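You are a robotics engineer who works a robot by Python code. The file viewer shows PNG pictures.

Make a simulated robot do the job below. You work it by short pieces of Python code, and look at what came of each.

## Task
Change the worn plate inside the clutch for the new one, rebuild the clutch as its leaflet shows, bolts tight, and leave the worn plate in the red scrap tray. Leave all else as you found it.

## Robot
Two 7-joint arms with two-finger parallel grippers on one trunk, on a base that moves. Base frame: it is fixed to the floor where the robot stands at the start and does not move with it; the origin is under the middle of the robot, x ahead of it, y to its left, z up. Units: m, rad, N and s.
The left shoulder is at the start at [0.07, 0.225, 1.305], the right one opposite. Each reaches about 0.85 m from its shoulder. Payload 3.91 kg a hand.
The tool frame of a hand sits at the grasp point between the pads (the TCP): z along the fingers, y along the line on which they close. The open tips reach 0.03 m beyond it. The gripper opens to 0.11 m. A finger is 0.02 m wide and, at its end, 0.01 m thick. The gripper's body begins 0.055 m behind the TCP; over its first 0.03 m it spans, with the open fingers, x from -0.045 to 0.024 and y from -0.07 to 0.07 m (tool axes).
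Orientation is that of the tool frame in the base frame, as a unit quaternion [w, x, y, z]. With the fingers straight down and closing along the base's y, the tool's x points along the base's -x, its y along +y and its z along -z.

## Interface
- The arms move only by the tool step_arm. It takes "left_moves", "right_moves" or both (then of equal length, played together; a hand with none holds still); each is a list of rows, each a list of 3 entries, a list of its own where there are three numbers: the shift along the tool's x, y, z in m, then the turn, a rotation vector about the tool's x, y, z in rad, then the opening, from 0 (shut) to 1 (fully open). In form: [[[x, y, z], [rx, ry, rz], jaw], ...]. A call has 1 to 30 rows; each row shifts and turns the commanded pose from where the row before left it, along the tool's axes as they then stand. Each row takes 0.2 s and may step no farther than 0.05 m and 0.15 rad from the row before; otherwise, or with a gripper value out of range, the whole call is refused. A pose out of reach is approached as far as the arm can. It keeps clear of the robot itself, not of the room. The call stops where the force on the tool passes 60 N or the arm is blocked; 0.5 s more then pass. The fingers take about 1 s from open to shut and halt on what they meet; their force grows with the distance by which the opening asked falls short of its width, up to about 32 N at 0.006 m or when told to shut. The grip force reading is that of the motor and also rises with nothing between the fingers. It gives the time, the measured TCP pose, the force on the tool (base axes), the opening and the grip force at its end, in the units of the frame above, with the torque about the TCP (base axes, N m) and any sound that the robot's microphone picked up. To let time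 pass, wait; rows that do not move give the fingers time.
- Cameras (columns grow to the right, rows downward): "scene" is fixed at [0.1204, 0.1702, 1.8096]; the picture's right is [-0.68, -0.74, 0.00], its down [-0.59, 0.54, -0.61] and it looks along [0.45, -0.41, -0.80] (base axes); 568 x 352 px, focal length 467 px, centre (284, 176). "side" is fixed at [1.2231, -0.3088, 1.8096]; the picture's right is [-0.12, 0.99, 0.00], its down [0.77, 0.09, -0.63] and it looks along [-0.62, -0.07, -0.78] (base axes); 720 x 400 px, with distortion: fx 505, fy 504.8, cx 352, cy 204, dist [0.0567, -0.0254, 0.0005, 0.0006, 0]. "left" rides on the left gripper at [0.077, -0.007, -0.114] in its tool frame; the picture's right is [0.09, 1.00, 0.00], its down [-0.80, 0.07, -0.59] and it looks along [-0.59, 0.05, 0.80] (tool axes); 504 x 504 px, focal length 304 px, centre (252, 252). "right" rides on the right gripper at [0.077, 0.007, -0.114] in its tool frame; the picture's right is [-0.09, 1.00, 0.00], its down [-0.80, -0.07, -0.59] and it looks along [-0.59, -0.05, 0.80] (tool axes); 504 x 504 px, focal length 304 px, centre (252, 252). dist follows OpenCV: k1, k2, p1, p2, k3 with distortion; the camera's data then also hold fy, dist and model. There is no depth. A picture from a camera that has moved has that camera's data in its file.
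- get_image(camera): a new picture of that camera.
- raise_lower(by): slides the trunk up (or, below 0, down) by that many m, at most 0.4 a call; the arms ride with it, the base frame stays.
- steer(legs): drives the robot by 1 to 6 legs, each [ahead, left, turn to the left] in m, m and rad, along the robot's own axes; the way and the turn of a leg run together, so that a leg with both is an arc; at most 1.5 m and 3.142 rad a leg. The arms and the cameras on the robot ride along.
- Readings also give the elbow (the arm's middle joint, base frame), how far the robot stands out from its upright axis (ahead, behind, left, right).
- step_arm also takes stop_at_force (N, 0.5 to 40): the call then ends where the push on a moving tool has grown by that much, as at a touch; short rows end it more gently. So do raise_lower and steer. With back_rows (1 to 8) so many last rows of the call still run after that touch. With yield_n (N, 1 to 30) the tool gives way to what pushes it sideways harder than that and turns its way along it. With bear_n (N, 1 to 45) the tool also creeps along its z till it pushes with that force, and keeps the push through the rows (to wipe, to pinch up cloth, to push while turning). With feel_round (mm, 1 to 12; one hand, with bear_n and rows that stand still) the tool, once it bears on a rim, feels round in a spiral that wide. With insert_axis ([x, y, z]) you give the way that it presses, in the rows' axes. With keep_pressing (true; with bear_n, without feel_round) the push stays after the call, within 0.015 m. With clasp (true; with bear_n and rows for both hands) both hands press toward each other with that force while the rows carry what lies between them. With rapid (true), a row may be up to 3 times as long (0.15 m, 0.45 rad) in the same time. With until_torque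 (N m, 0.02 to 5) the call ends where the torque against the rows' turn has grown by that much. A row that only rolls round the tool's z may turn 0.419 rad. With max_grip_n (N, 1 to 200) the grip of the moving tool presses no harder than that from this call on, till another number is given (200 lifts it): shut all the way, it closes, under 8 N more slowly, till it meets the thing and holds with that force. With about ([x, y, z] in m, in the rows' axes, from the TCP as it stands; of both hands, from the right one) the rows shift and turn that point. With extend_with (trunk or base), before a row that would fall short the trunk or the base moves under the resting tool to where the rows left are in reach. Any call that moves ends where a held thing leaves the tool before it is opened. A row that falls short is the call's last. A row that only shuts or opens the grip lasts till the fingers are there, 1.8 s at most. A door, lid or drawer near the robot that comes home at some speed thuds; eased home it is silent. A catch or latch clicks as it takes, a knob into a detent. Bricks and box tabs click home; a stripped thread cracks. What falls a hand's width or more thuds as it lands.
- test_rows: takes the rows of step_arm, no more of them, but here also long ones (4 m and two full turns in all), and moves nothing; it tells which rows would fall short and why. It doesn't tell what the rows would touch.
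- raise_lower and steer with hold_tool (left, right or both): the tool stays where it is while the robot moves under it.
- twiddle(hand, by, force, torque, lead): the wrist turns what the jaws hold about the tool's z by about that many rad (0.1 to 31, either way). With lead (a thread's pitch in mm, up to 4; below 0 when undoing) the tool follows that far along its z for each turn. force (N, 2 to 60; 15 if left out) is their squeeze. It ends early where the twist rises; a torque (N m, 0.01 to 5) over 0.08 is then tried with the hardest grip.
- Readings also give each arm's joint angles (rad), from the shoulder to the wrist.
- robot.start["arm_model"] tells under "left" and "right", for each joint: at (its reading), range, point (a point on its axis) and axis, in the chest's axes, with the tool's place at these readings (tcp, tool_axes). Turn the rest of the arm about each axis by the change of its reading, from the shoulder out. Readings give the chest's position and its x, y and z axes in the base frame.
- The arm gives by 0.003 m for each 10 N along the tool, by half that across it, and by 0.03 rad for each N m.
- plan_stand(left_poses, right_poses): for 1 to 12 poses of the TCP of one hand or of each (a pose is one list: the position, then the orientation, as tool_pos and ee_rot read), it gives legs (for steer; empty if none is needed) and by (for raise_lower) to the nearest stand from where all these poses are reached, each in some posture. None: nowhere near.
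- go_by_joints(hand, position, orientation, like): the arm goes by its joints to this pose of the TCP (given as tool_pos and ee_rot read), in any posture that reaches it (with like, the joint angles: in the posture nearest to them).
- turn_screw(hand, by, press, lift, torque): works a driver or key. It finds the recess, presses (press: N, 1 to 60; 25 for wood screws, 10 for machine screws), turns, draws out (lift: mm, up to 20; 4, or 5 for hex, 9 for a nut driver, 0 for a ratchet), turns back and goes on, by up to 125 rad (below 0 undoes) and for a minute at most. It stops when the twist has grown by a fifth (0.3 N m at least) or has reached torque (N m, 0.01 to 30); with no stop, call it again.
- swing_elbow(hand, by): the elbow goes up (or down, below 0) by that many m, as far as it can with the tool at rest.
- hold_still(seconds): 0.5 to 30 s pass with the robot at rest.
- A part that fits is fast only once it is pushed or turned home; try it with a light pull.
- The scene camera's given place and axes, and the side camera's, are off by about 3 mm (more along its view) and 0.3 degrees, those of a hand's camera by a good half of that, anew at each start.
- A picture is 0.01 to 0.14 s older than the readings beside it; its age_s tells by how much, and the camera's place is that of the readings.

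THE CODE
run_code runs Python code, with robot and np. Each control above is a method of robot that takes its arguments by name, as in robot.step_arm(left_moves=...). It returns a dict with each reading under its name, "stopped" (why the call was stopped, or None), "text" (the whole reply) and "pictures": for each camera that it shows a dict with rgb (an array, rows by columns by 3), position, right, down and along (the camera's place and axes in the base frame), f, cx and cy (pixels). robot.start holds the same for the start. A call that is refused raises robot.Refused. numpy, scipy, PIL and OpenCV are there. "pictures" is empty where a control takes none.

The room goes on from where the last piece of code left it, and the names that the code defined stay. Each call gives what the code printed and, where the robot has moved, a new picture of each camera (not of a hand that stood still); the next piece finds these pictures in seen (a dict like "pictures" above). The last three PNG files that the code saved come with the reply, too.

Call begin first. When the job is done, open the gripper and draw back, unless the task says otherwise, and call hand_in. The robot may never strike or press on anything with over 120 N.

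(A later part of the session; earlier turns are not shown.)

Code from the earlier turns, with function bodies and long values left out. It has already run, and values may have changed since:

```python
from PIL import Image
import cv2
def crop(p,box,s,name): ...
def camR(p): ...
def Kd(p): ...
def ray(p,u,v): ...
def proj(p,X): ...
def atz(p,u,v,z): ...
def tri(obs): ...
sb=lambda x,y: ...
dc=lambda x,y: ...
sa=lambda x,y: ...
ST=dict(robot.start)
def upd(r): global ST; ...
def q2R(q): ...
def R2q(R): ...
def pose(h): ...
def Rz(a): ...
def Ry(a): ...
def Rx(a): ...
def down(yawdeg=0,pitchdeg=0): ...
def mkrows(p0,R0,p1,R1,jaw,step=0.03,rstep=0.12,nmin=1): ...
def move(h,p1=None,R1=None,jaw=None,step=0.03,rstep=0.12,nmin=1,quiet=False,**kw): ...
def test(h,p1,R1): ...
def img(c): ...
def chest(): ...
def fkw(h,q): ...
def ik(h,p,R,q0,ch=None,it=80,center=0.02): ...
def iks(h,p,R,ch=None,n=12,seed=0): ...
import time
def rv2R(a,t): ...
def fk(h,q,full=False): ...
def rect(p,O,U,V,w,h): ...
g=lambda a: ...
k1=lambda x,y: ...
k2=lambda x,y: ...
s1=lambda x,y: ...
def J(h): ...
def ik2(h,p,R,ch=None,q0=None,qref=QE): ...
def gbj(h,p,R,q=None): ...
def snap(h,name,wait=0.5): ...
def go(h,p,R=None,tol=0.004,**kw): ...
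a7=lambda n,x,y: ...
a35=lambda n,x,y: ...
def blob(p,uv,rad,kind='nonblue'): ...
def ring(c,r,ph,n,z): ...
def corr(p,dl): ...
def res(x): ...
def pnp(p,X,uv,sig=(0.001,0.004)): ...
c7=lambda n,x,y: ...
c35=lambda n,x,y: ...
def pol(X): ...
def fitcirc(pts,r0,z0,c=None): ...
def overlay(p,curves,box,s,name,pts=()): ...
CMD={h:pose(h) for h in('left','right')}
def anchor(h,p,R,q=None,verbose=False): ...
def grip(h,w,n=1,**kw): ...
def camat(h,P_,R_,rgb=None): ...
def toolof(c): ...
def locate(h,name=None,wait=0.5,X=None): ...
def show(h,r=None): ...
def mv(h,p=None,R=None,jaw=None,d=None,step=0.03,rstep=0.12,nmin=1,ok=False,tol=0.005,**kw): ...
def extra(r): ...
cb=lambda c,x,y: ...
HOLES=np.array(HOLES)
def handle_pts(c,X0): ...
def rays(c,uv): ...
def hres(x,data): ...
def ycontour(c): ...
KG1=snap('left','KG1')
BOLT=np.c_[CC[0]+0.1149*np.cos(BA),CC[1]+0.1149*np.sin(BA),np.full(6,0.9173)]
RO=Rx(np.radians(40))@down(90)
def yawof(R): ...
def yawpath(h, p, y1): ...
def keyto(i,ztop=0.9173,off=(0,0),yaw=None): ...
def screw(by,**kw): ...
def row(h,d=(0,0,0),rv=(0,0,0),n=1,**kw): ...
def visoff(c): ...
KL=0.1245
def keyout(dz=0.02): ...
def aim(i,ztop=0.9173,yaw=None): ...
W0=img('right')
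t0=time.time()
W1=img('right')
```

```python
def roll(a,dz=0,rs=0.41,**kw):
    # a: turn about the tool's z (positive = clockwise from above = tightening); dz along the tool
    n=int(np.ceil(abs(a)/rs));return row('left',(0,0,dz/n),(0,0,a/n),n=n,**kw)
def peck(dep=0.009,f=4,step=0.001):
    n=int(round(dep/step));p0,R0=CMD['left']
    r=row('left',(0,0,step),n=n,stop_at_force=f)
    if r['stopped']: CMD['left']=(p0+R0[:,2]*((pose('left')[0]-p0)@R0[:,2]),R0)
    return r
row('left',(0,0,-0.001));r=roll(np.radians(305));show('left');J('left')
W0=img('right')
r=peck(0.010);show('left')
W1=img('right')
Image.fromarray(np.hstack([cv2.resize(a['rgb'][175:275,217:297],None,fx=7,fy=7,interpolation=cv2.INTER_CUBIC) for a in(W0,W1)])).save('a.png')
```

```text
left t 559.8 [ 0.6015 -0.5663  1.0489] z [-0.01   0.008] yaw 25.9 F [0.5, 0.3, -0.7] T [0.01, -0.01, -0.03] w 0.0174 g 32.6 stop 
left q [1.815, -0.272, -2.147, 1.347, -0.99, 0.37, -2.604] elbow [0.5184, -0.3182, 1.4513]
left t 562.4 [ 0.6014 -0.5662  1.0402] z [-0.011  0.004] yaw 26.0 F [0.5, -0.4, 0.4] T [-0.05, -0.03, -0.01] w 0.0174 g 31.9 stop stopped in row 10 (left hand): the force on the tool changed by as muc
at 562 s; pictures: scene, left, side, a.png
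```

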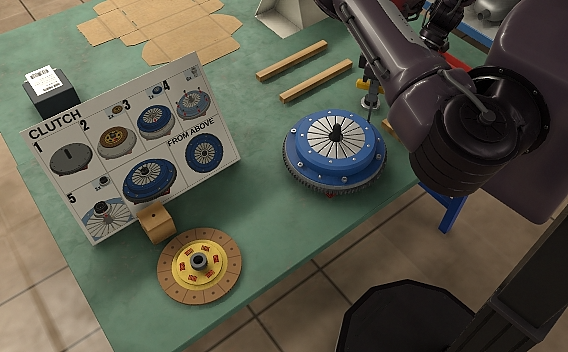

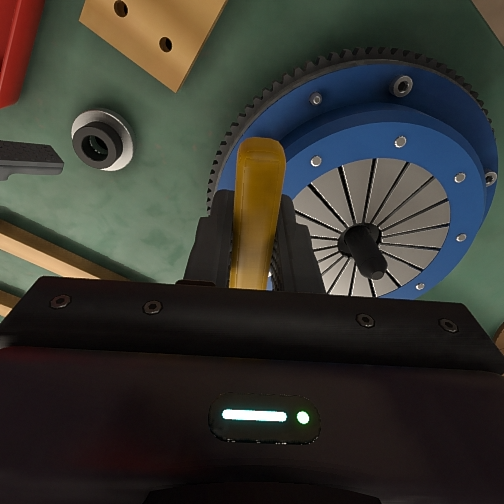

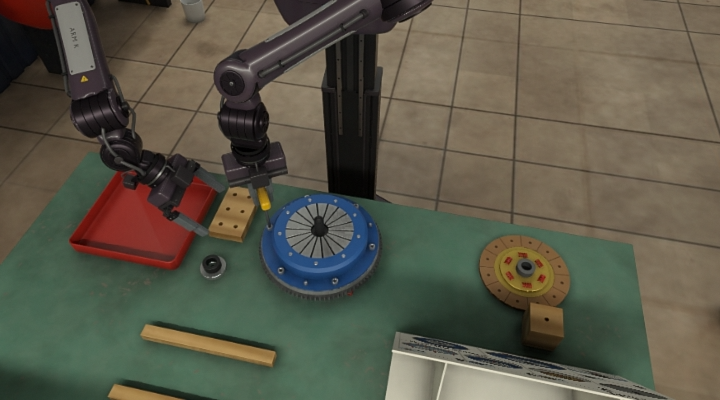

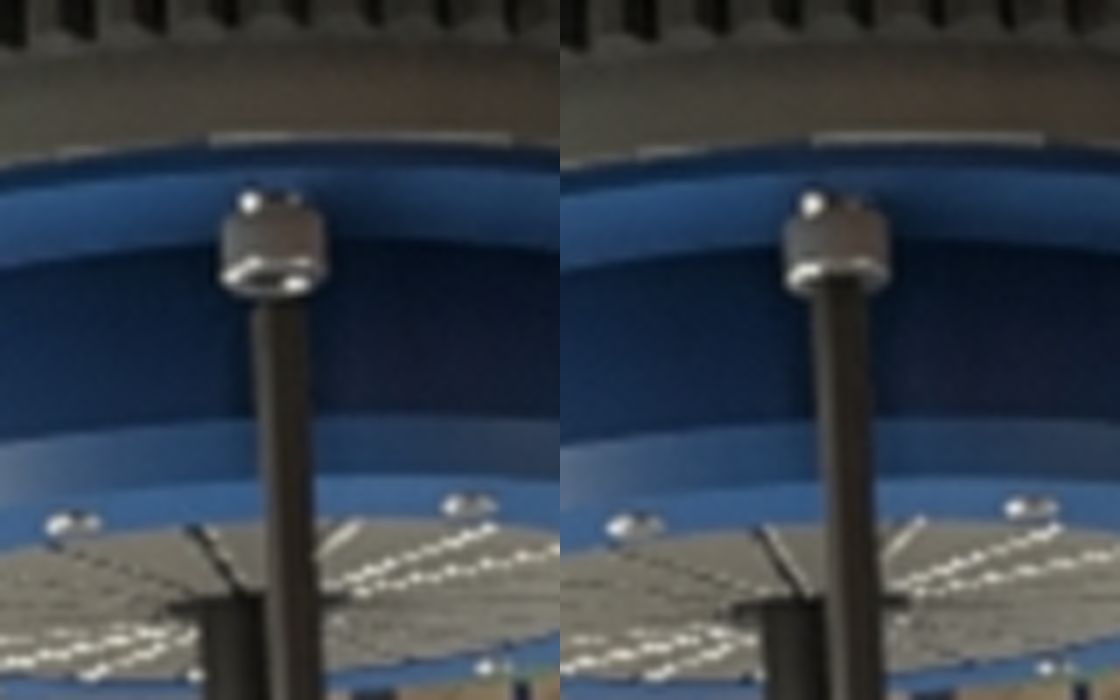

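```python
PITCH=0.00125
def stroke_out(deg=300):
    r=roll(-np.radians(deg+5),dz=-PITCH*deg/360,until_torque=0.35)
    s=r['stopped'];F=ST['left_force'];T=ST['left_ft_torque']
    if s: show('left');raise RuntimeError(s)
    row('left',rv=(0,0,np.radians(5)))
    return F,T
def lift(d=0.0075):
    r=row('left',(0,0,-d/3),n=3,stop_at_force=8)
    if r['stopped']: show('left');raise RuntimeError('lift '+r['stopped'])
def strip(ps,box,s,name='a.png'):
    Image.fromarray(np.hstack([cv2.resize(a['rgb'][box[1]:box[3],box[0]:box[2]],None,fx=s,fy=s,interpolation=cv2.INTER_CUBIC) for a in ps])).save(name)
Ws=[]
for k in range(4):
    z0=pose('left')[0][2]
    F,T=stroke_out();lift();Ws.append(img('right'));roll(np.radians(300));r=peck(0.011)
    z=pose('left')[0][2];print(k,F,T,'z',z,(r['stopped'] or '')[:18],ST['left_force'])
    if z-z0>0.003: break
strip(Ws,(237,190,277,240),9)
```

```text
0 [1.3, -0.7, 0.3] [-0.04, -0.13, -0.04] z 1.0469 stopped in row 6 ( [-0.3, -0.5, -0.2]
at 572 s; pictures: scene, left, side, a.png
```

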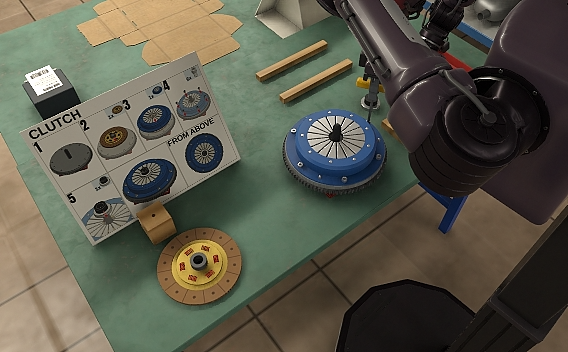

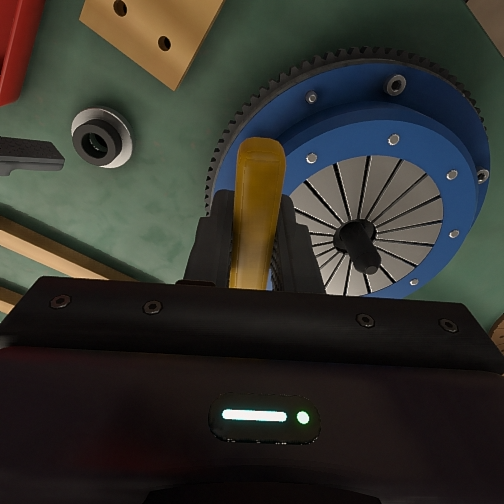

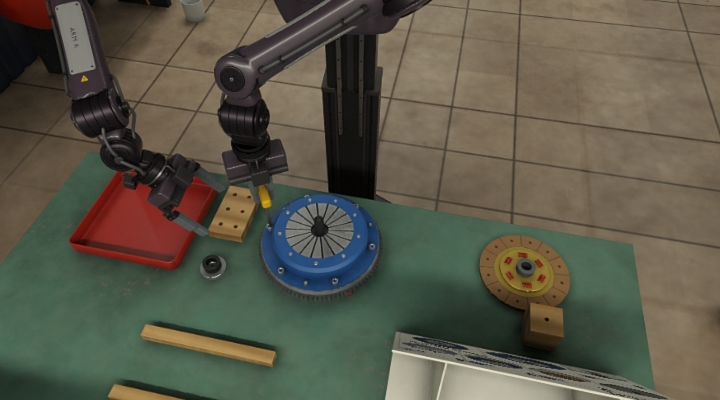

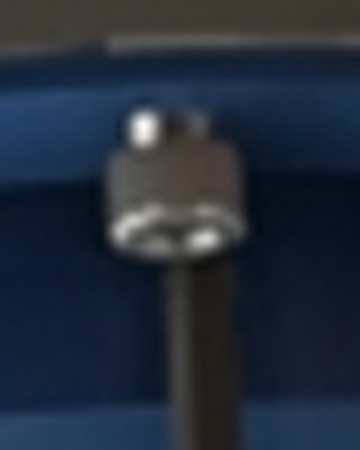

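```python
show('left');J('left');print(CMD['left'][0],CMD['left'][1][:,2],yawof(CMD['left'][1]))
row('left',(0,0,-0.002));show('left')
strip([W0,img('right')],(237,190,277,240),9)
strip([KG1,img('left')],(200,120,320,300),4,'b.png')
```

```text
left t 572.5 [ 0.6002 -0.5651  1.0469] z [-0.011  0.01 ] yaw 26.1 F [-0.3, -0.5, -0.2] T [0.01, 0.01, 0.03] w 0.0174 g 31.5 stop stopped in row 6 (left hand): the force on the tool changed by as much
left q [1.824, -0.276, -2.157, 1.36, -0.974, 0.375, -2.583] elbow [0.5173, -0.3169, 1.4549]
[ 0.6015 -0.5669  1.0469] [-0.0111  0.005  -0.9999] 25.818175861934787
left t 572.9 [ 0.6007 -0.5662  1.0487] z [-0.008  0.008] yaw 26.1 F [-0.3, -0.5, -0.6] T [-0.03, 0.01, 0.01] w 0.0174 g 31.4 stop
at 573 s; pictures: scene, side, a.png, b.png
```

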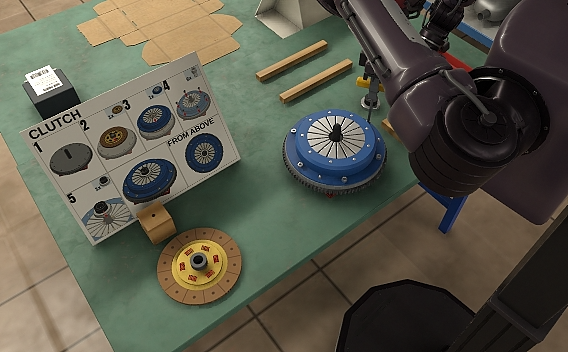

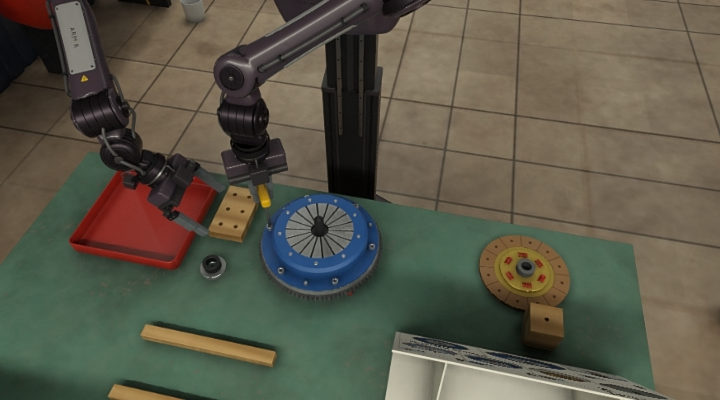

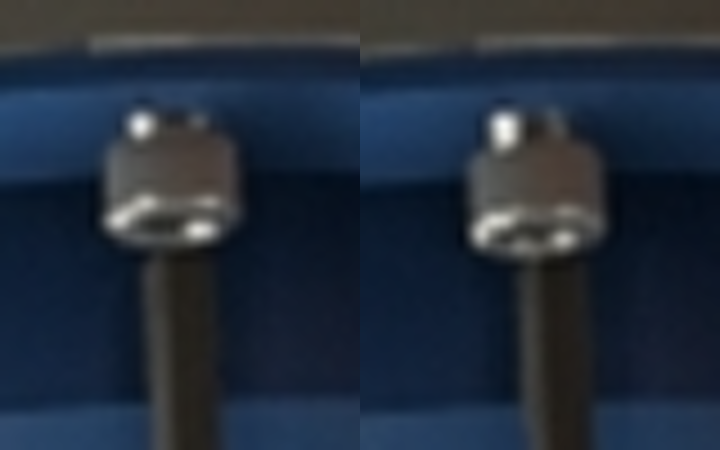

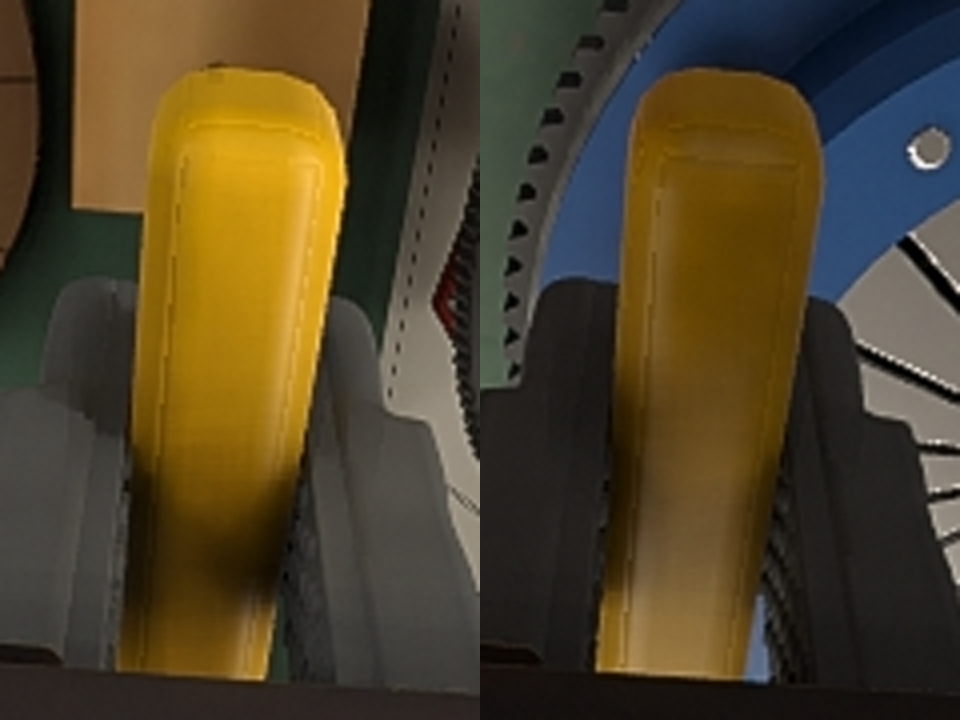

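```python
PAT=[(0,0)]+[(0.0009*np.cos(a),0.0009*np.sin(a)) for a in np.radians([0,180,60,240,120,300])]+[(0.0018*np.cos(a),0.0018*np.sin(a)) for a in np.radians(np.arange(0,360,36))]
def seat(ztop,pat=PAT,verbose=False):
    # ztop: TCP height at which the tip touches the head's top
    c0=CMD['left'][0][:2].copy()
    for k,o in enumerate(pat):
        if k or CMD['left'][0][2]<ztop+0.001: mv('left',[*CMD['left'][0][:2],ztop+0.002])
        if k: mv('left',[c0[0]+o[0],c0[1]+o[1],ztop+0.002])
        T0=np.array(ST['left_ft_torque'])
        r=peck(CMD['left'][0][2]-ztop+0.008);z=pose('left')[0][2]
        if verbose: print('   peck',k,z,ST['left_ft_torque'])
        if z<ztop-0.0023:
            T=np.array(ST['left_ft_torque'])-T0
            return z,k,np.array([-T[1],T[0]])/KL
    return None,len(pat),None
y=yawof(CMD['left'][1])
mv('left',d=[0,0,0.03]);anchor('left',[*BOLT[4,:2],1.08],down(y));mv('left',[BOLT[4,0]-0.0005,BOLT[4,1]-0.0003,1.049]);J('left')
W0=img('right')
z,k,F=seat(1.0462,verbose=True);print(z,k,F)
strip([W0,img('right')],(237,190,277,240),9)
```

```text
left q [1.749, -0.243, -2.07, 1.326, -1.079, 0.295, -2.667] elbow [0.5262, -0.3123, 1.4349]
   peck 0 1.0424 [-0.01, -0.03, 0.02]
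1.0424 0 [-0.      0.1606]
at 578 s; pictures: scene, left, side, a.png
```

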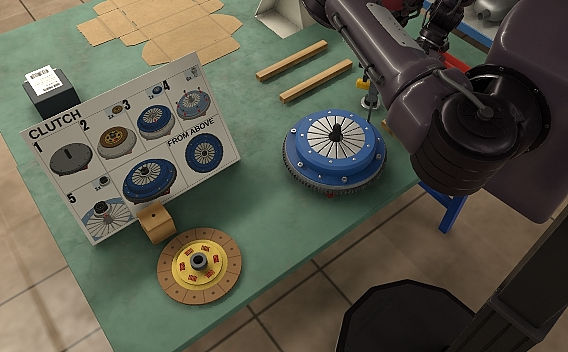

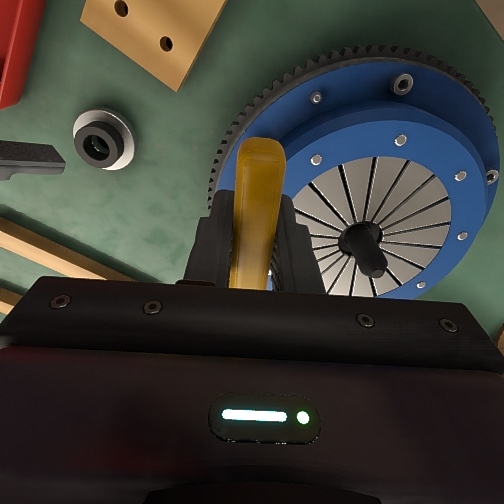

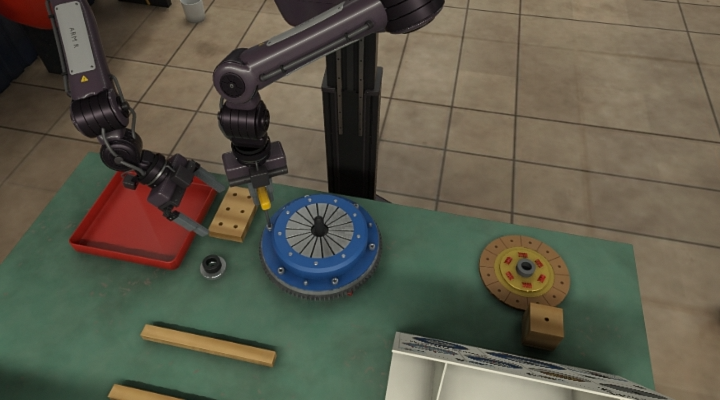

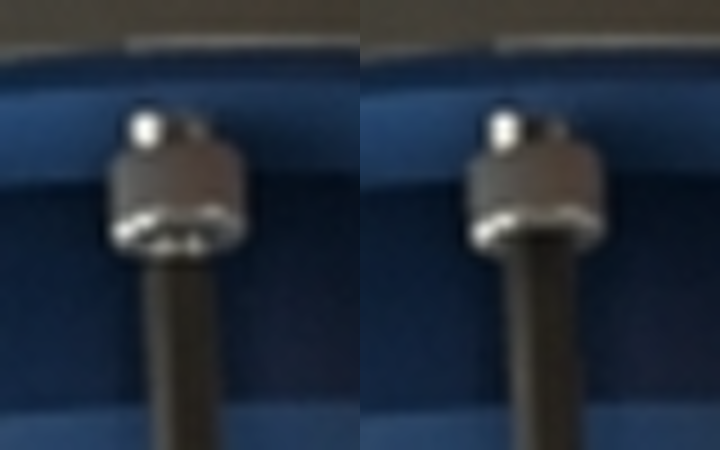

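```python
ZS=[z]
def strokes_out(n,watch=True):
    Ws=[]
    for k in range(n):
        F,T=stroke_out();lift()
        if watch: Ws.append(img('right'))
        roll(np.radians(300))
        zexp=np.mean([zz+0.00104*(len(ZS)-j) for j,zz in enumerate(ZS)][-2:])
        z,kk,Fl=seat(zexp+0.0042)
        print(len(ZS),'T',T,'z',z,'pecks',kk,'side',Fl)
        if z is None: break
        ZS.append(z)
    return Ws
Ws=strokes_out(4)
strip(Ws,(237,190,277,240),9)
```

```text
1 T [0.01, -0.01, -0.04] z 1.0422 pecks 0 side [ 0.7229 -0.241 ]
2 T [-0.05, -0.01, 0.0] z 1.0425 pecks 0 side [-0.3213 -0.3213]
3 T [0.08, 0.16, -0.03] z 1.0429 pecks 0 side [-0.0803 -0.241 ]
4 T [0.01, 0.01, -0.02] z 1.042 pecks 0 side [-0.1606  0.1606]
at 621 s; pictures: scene, side, a.png
```

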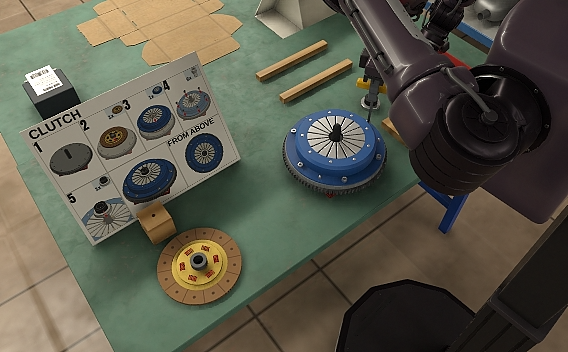

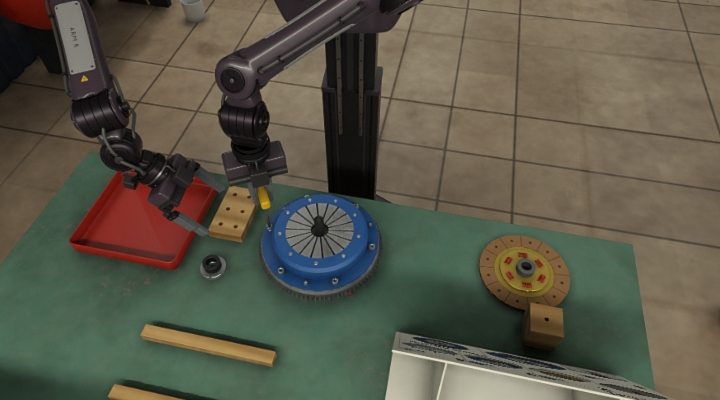

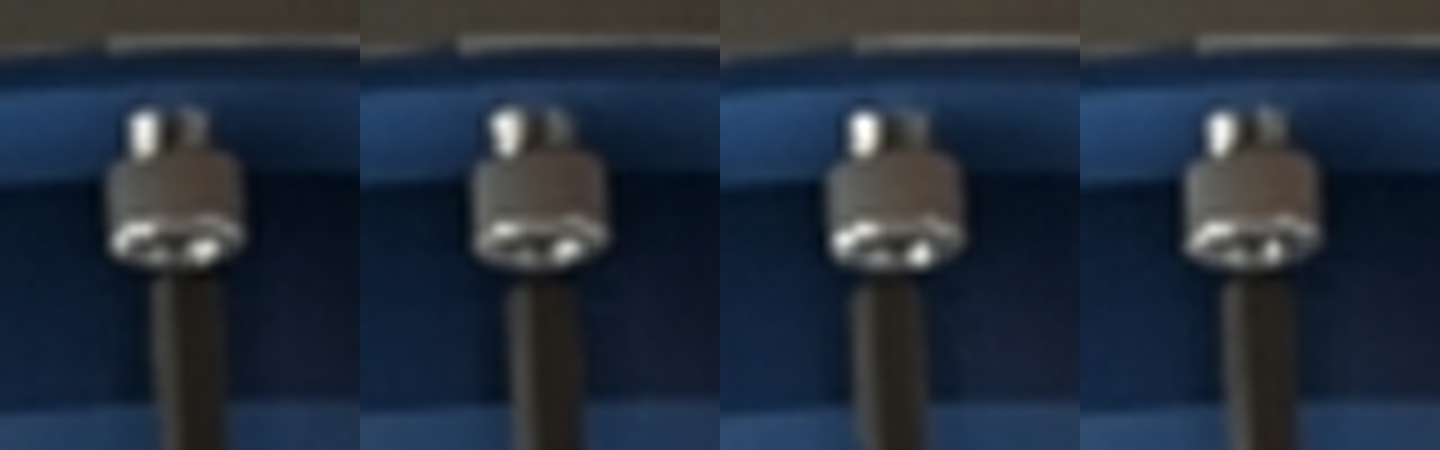

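```python
lift();mv('left',d=[0,0,0.03])
LPARK=np.array([0.60,-0.20,1.135])
def leftpark():
    p=CMD['left'][0];yawpath('left',[p[0],p[1],1.135],-150);mv('left',LPARK)
leftpark()
RY={0:204.45,1:84.45,2:144.45,3:204.45,4:84.45,5:144.45}
mv('right',[0.60,-0.68,1.05],down(90))
def rover(i,z=0.975,w=0.03):
    p=CMD['right'][0]
    if np.hypot(*(p[:2]-BOLT[i,:2]))>0.02:
        mv('right',[p[0],p[1],max(1.05,p[2])])
        yawpath('right',[*BOLT[i,:2],1.05],RY[i])
    anchor('right',[*BOLT[i,:2],1.02],down(RY[i]))
    mv('right',[*BOLT[i,:2],z],jaw=None if w is None else w/0.11)
    return locate('right')
c=rover(4)
def tips(h,P_=None,R_=None):
    if P_ is None: P_,R_=CMD[h]
    w=ST[h+'_gripper_width']/2;return [P_+R_@np.array([x,y,0.028]) for x in(-.01,.01) for y in(-w,w)]
overlay(c,[ring(BOLT[4],0.0065,0,16,0.9223)],(190,100,310,260),6,'a.png',tips('right',*toolof(c)));
```

```text
right n 2 vis-cmd mm [ 0.3274 -0.613  -0.9777] mrad [-2.3586 -1.7625  1.4155] read-cmd [ 1.1404 -0.6902  0.3   ]
at 640 s; pictures: scene, right, left, side, a.png
```

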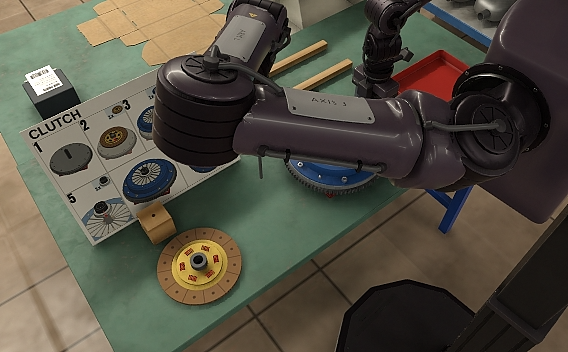

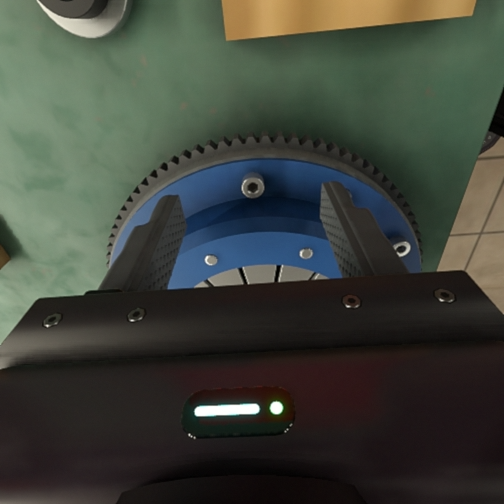

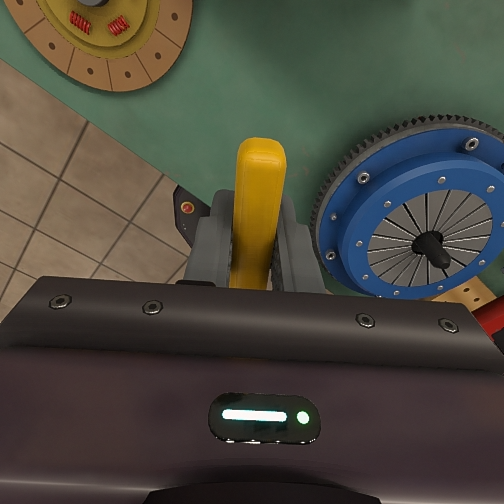

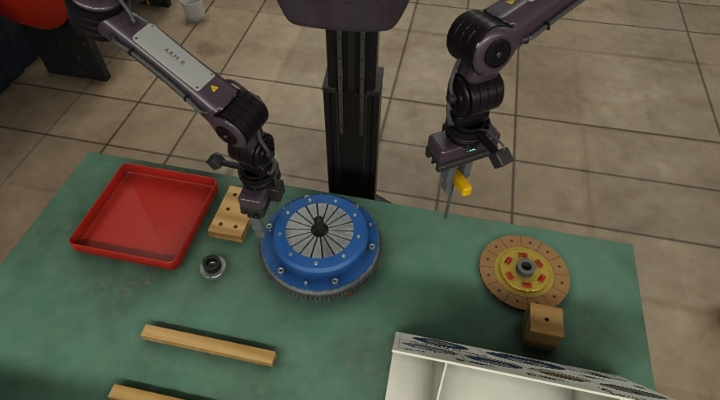

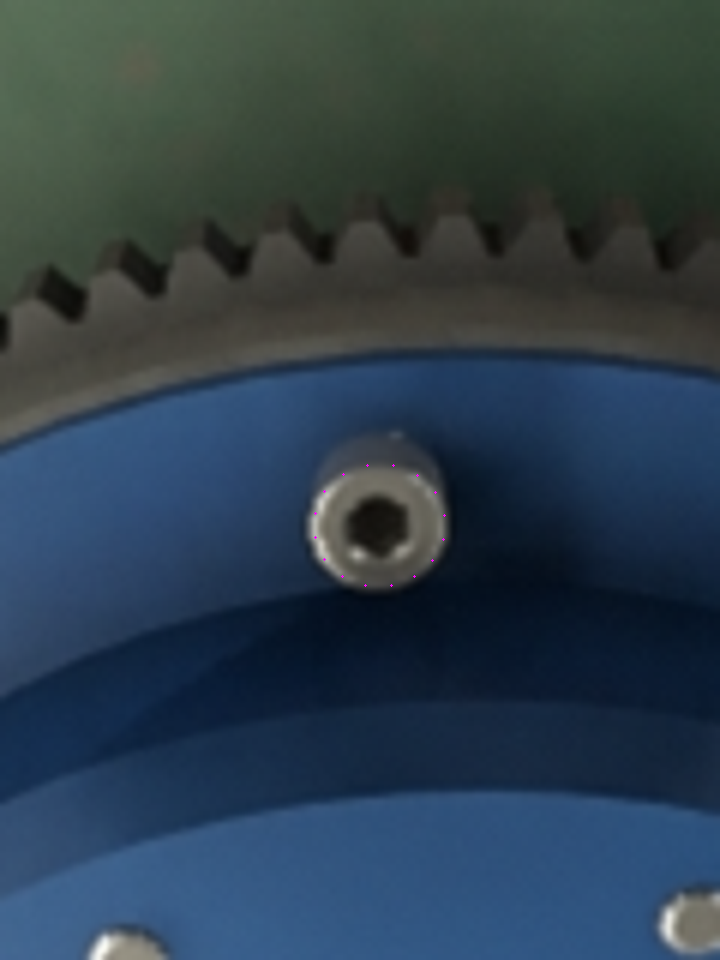

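```python
grip('right',0.026);show('right')
r=mv('right',[*BOLT[4,:2],0.9415],stop_at_force=4,step=0.004,ok=True);show('right')
c=camat('right',*CMD['right'],snap('right','tmp')['rgb'])
a=overlay(c,[ring(BOLT[4],0.0065,0,16,0.9223)],(200,160,300,260),7,None,tips('right'))
if not r['stopped']:
    grip('right',0,max_grip_n=15);grip('right',0,n=3);show('right')
c=camat('right',*CMD['right'],snap('right','tmp')['rgb'])
b=overlay(c,[ring(BOLT[4],0.0065,0,16,0.9223)],(200,160,300,260),7,None,tips('right'))
Image.fromarray(np.hstack([a,b])).save('a.png')
```

```text
right t 641.2 [ 0.6031 -0.5666  0.9748] z [-0.001 -0.001] yaw 84.6 F [-0.5, 0.2, 0.8] T [-0.04, 0.02, -0.01] w 0.0259 g 0.1 stop 
right t 643.5 [ 0.603  -0.5669  0.9418] z [-0.001 -0.001] yaw 84.6 F [-0.3, -0.3, 0.1] T [-0.03, -0.02, -0.01] w 0.0259 g 0.1 stop 
right t 646.7 [ 0.6019 -0.5659  0.9413] z [-0.006 -0.003] yaw 84.5 F [-3.1, -0.9, 0.1] T [-0.04, 0.09, -0.01] w 0.0119 g 12.0 stop
at 647 s; pictures: scene, right, side, a.png
```

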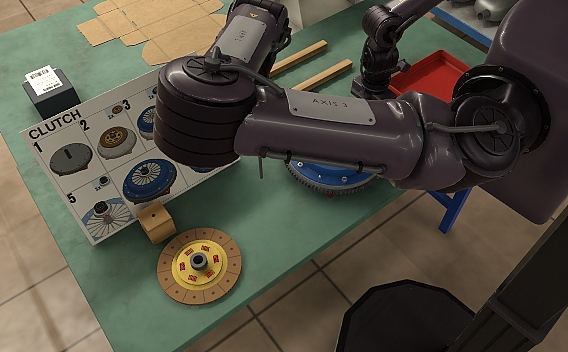

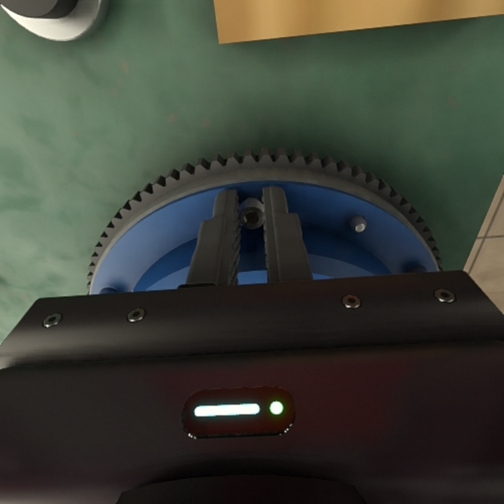

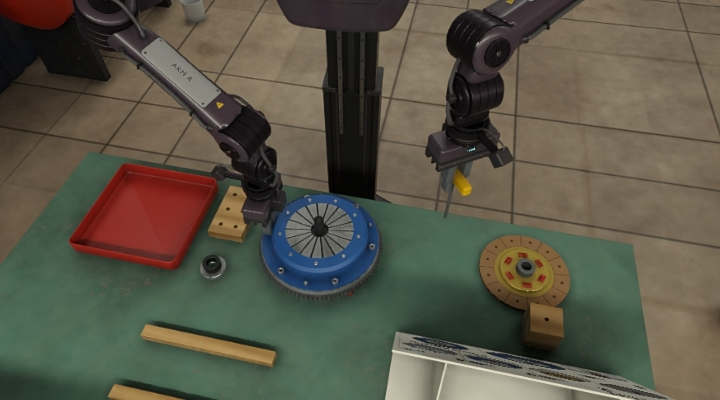

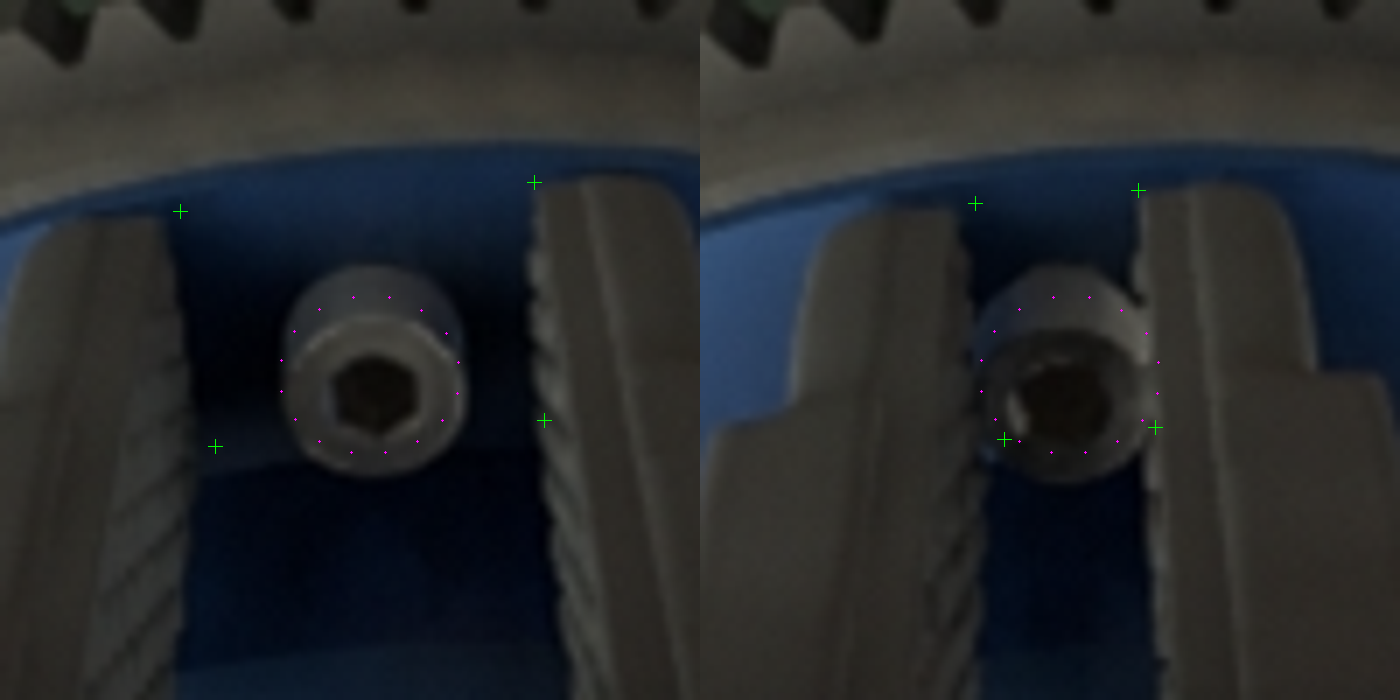

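```python
mv('right',d=[-0.001,0,0],nmin=2);show('right')
r=mv('right',d=[0,0,0.03],stop_at_force=5,step=0.002,ok=True);show('right')
c=camat('right',*CMD['right'],snap('right','tmp')['rgb'])
a=overlay(c,[ring(BOLT[4],0.0045,0,16,0.9093)],(200,140,300,260),7,'a.png',tips('right'))
```

```text
right t 648.2 [ 0.6019 -0.566   0.9415] z [-0.006  0.   ] yaw 84.6 F [-1.0, -0.4, 0.0] T [0.0, 0.04, -0.01] w 0.0119 g 12.4 stop 
right t 652.6 [ 0.6009 -0.5652  0.9729] z [-0.004  0.002] yaw 84.5 F [0.2, 0.2, 0.2] T [0.0, -0.02, -0.01] w 0.0119 g 12.5 stop
at 653 s; pictures: scene, right, side, a.png
```

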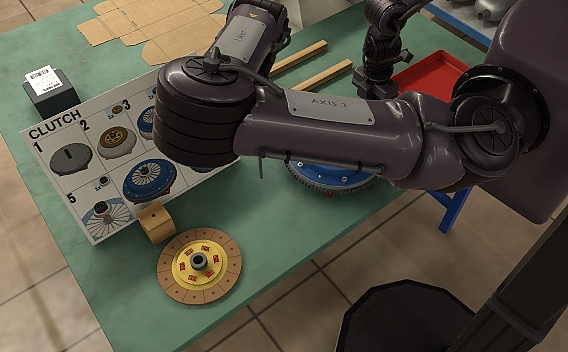

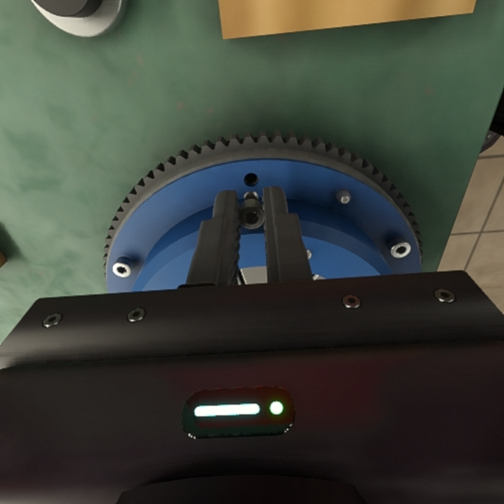

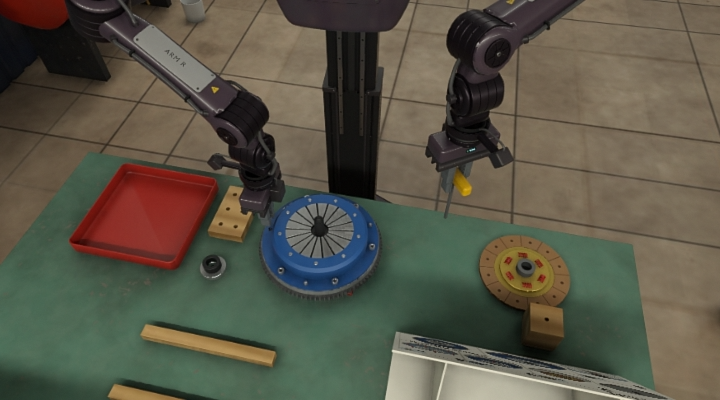

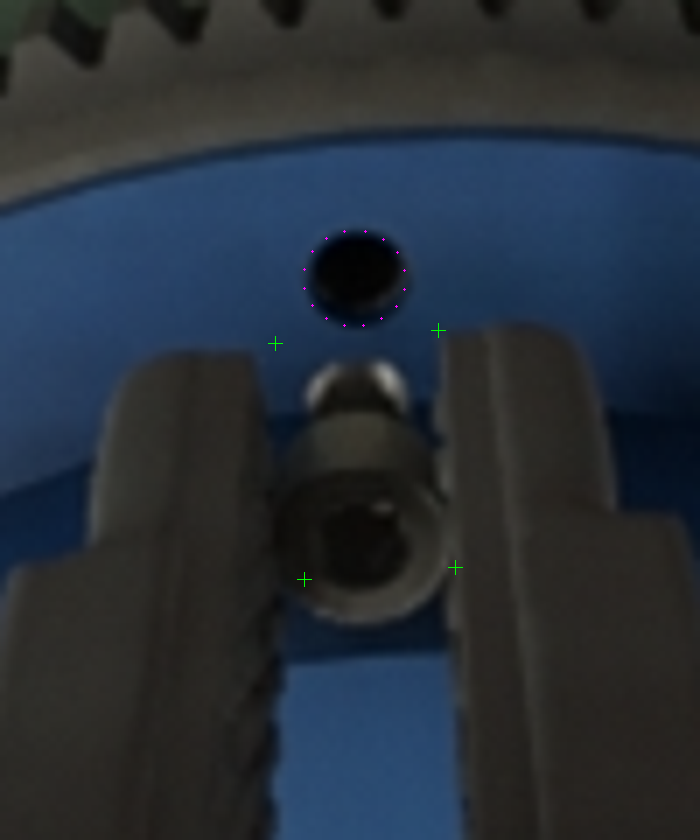

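```python
CT=camat('right',np.zeros(3),np.eye(3))
px=lambda x,y:(200+(x+.5)/7-.5,140+(y+.5)/7-.5)
print('head top',atz(CT,*px(362,546),0.0192))
for L in(0.012,0.014,0.016): print(L,atz(CT,*px(356,361),0.0272+L))
def darkblob(c,X,rad_m=0.0075,thr=0.55):
    # centroid of a dark round hole, on the plane through X
    n=61;O=np.array(X)+[-rad_m,-rad_m,0]
    w=rect(c,O,np.array([2*rad_m,0,0]),np.array([0,2*rad_m,0]),n,n).astype(float).sum(2)
    bg=np.median(np.r_[w[0],w[-1],w[:,0],w[:,-1]]);m=(w<thr*bg).astype('u1')
    k,lab=cv2.connectedComponents(m);l=lab[n//2,n//2]
    if l==0: return None,0
    yy,xx=np.nonzero(lab==l);s=2*rad_m/(n-1)
    return O+[xx.mean()*s,yy.mean()*s,0],2*np.sqrt(len(xx)/np.pi)*s
BLK={4:0,5:3,0:1,1:4,2:2,3:5}
j=0
mv('right',[*CMD['right'][0][:2],0.99]);mv('right',[*HOLES[j,:2],0.99])
anchor('right',[*HOLES[j,:2],0.97],down(84.45))
mv('right',[*HOLES[j,:2],0.935])
c=camat('right',*CMD['right'],snap('right','tmp')['rgb'])
X,dia=darkblob(c,HOLES[j]);print((X-HOLES[j])*1e3,dia)
a=overlay(c,[ring(HOLES[j],0.0048,0,16,0.8733)],(200,140,300,260),7,'a.png',tips('right'))
```

```text
head top [-0.0024 -0.0007  0.0192]
0.012 [ 0.0028 -0.0006  0.0392]
0.014 [ 0.0019 -0.0007  0.0412]
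0.016 [ 0.0009 -0.0008  0.0432]
[ 0.5642 -0.4876  0.    ] 0.009300575873054589
at 658 s; pictures: scene, right, side, a.png
```

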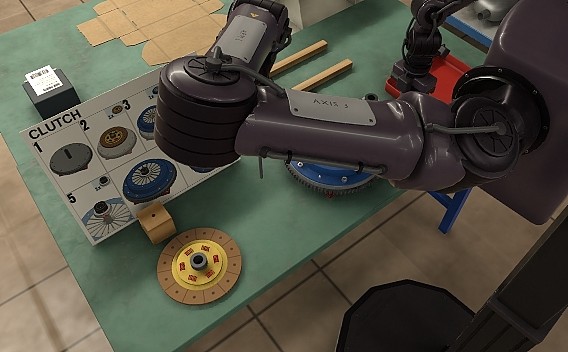

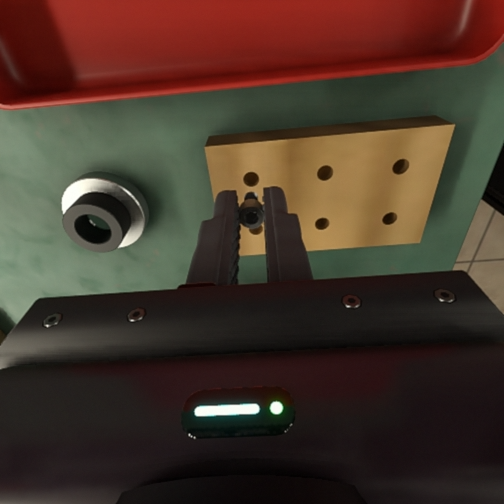

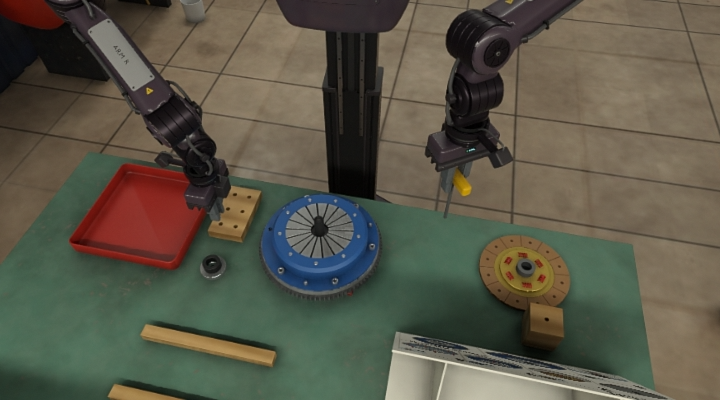

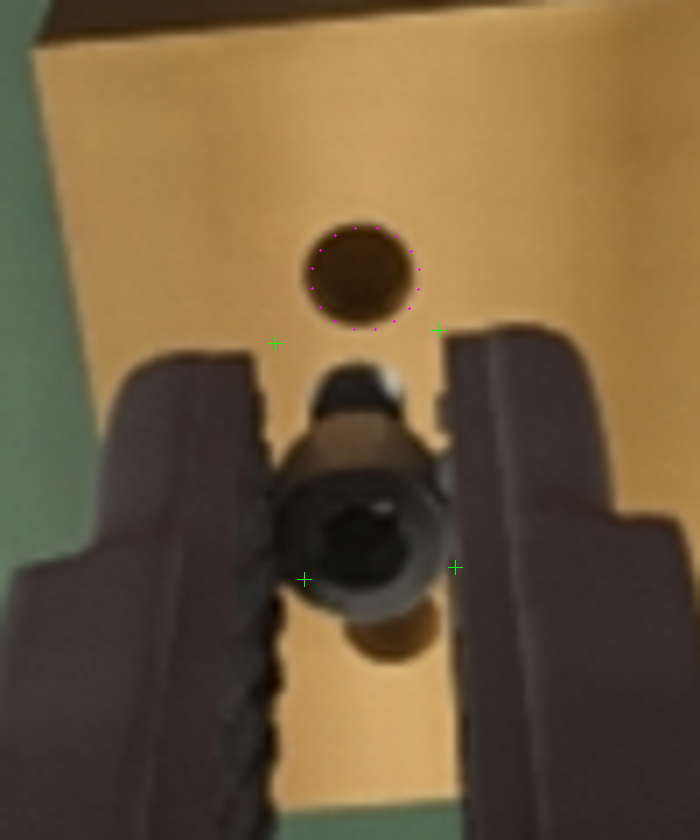

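```python
def over(Xh,boff):
    P_,R_=CMD['right'];b=P_+R_@np.array([boff[0],boff[1],0]);d=np.array(Xh)-b;d[2]=0;return P_+d
p=over(X,(-0.0024,-0.0007))
mv('right',[*p[:2],0.921],step=0.005)
c=camat('right',*CMD['right'],snap('right','tmp')['rgb'])
a=overlay(c,[ring(X,0.0048,0,16,0.8733)],(200,140,300,260),7,None,tips('right'))
r=mv('right',[*p[:2],0.9025],step=0.001,stop_at_force=3,ok=True);show('right')
c=camat('right',*CMD['right'],snap('right','tmp')['rgb'])
b=overlay(c,[ring(X,0.0048,0,16,0.8733)],(200,140,300,260),7,None,tips('right'))
Image.fromarray(np.hstack([a,b])).save('a.png')
```

```text
right t 663.9 [ 0.5734 -0.6962  0.9017] z [-0.004  0.002] yaw 84.5 F [-1.1, -0.4, 1.4] T [-0.01, -0.01, -0.01] w 0.0119 g 12.5 stop stopped in row 19 (right hand): the force on the tool changed by as mu
at 664 s; pictures: scene, right, side, a.png
```

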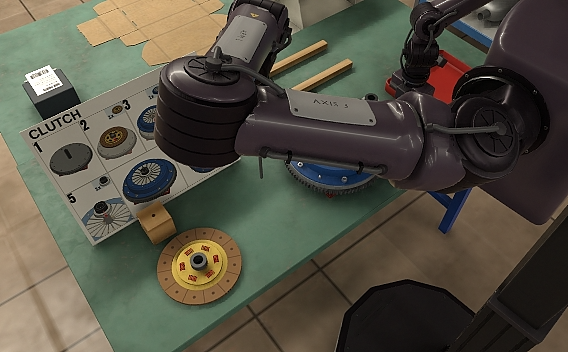

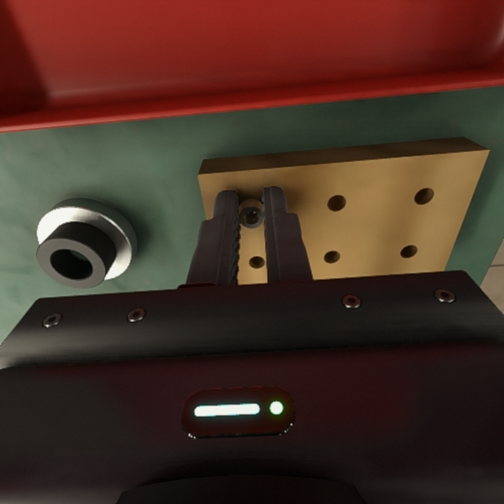

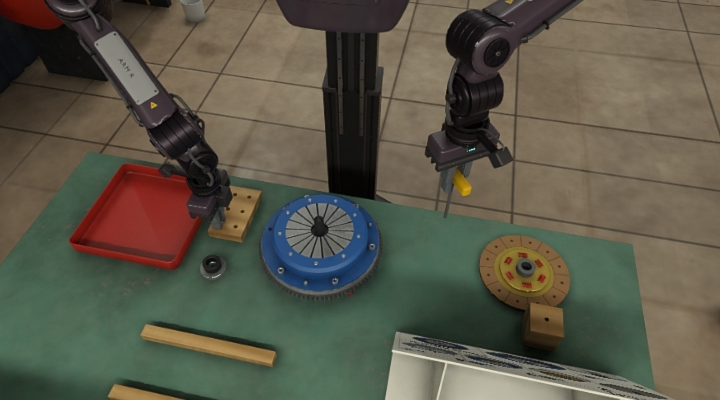

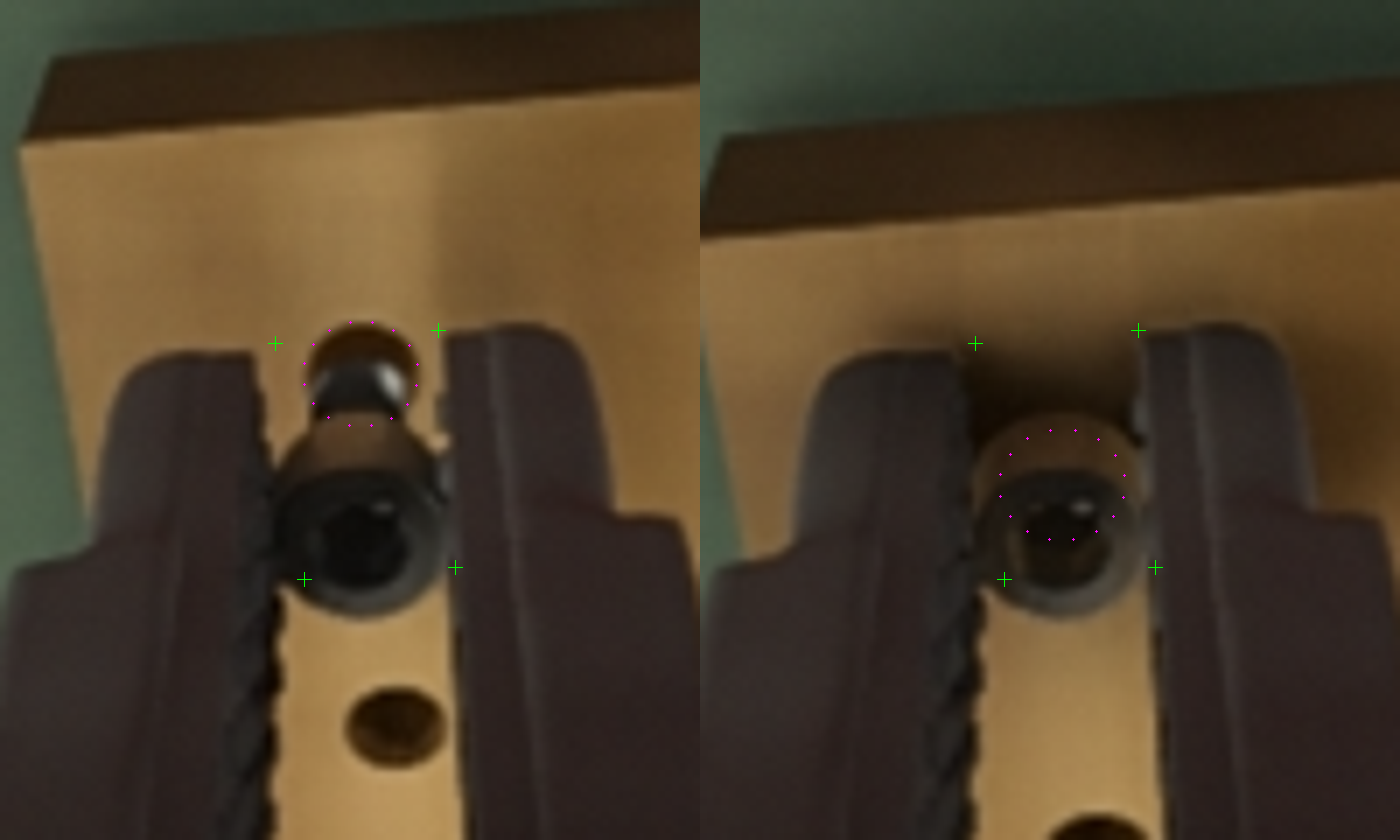

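```python
def uyaw(h):
    y=yawof(CMD[h][1]);q7=np.degrees(ST[h+'_joint angles'][6]);g=-170+q7 if h=='left' else 180-q7
    return y+360*np.round((g-y)/360)
def yawpath(h,p,y1):
    y0=uyaw(h);p0=CMD[h][0];n=int(np.ceil(abs(y1-y0)/120)) or 1
    for i in range(1,n+1): mv(h,p0+(np.array(p)-p0)*i/n,down(y0+(y1-y0)*i/n),rstep=0.14)
RPARK=np.array([0.55,-0.76,1.06])
def rightpark():
    p=CMD['right'][0];mv('right',[p[0],p[1],1.05]);yawpath('right',RPARK,90)
grip('right',0.026);mv('right',d=[0,0,0.03],step=0.01);crop(snap('right','tmp'),(150,100,450,300),3,'a.png');rightpark()
HEX={0:-48,1:-148.2,2:-48,3:-164.3,5:-48}
ZTOP=1.0420
def runout(i,total=1680):
    global ZS
    keyto(i,0.935);q7=np.degrees(ST['left_joint angles'][6])
    ys=-170-q7-152;y1=HEX[i]+60*np.ceil((ys-HEX[i])/60)
    yawpath('left',[*BOLT[i,:2],1.08],y1);anchor('left',[*BOLT[i,:2],1.075],down(y1))
    mv('left',[*BOLT[i,:2],ZTOP+0.004]);c=locate('left');o=visoff(c);o[2]=0
    mv('left',d=-0.7*np.clip(o,-0.002,0.002),nmin=1)
    z,k,F=seat(ZTOP+0.0003);print('bolt',i,'first seat',z,k,F)
    if z is None: return False
    ZS=[z];done=0;deg=ys+300-y1;zexp=z
    while True:
        F,T=stroke_out(deg);done+=deg;zexp=min(zexp+PITCH*deg/360,ZTOP+0.0008)
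        lift()
        if done>=total: break
        roll(np.radians(300));deg=300
        z,k,Fl=seat(zexp+0.0042);print(' done',round(done),'T',T,'z',z,'pecks',k,'side',Fl)
        if z is None: return False
        ZS.append(z);zexp=(zexp+z)/2
    mv('left',d=[0,0,0.03]);return True
ok=runout(1);print(ok)
```

```text
left n 6 vis-cmd mm [0.0748 1.9986 0.5198] mrad [1.1581 2.1786 1.1151] read-cmd [ 0.0155  0.4871 -0.8   ]
left q [1.758, 0.497, -2.033, 1.792, -1.171, 0.079, -0.122] elbow [0.5104, -0.0912, 1.4435]
left n 2 vis-cmd mm [0.1218 1.4369 0.1248] mrad [ 3.7037 -1.0209  1.231 ] read-cmd [ 0.1155 -0.5129  0.    ]
bolt 1 first seat 1.038 0 [-0.     0.241]
 done 253 T [0.07, 0.07, 0.0] z 1.0383 pecks 0 side [-0.  0.]
 done 553 T [0.05, 0.07, -0.03] z 1.039 pecks 0 side [0.5622 0.    ]
 done 853 T [-0.03, 0.08, -0.05] z 1.0398 pecks 0 side [-0.5622  0.5622]
 done 1153 T [-0.01, 0.07, -0.02] z 1.0405 pecks 0 side [-0.      0.1606]
 done 1453 T [0.0, 0.03, 0.0] z 1.042 pecks 0 side [-0.1606 -0.0803]
True
at 742 s; pictures: scene, right, left, side, a.png
```

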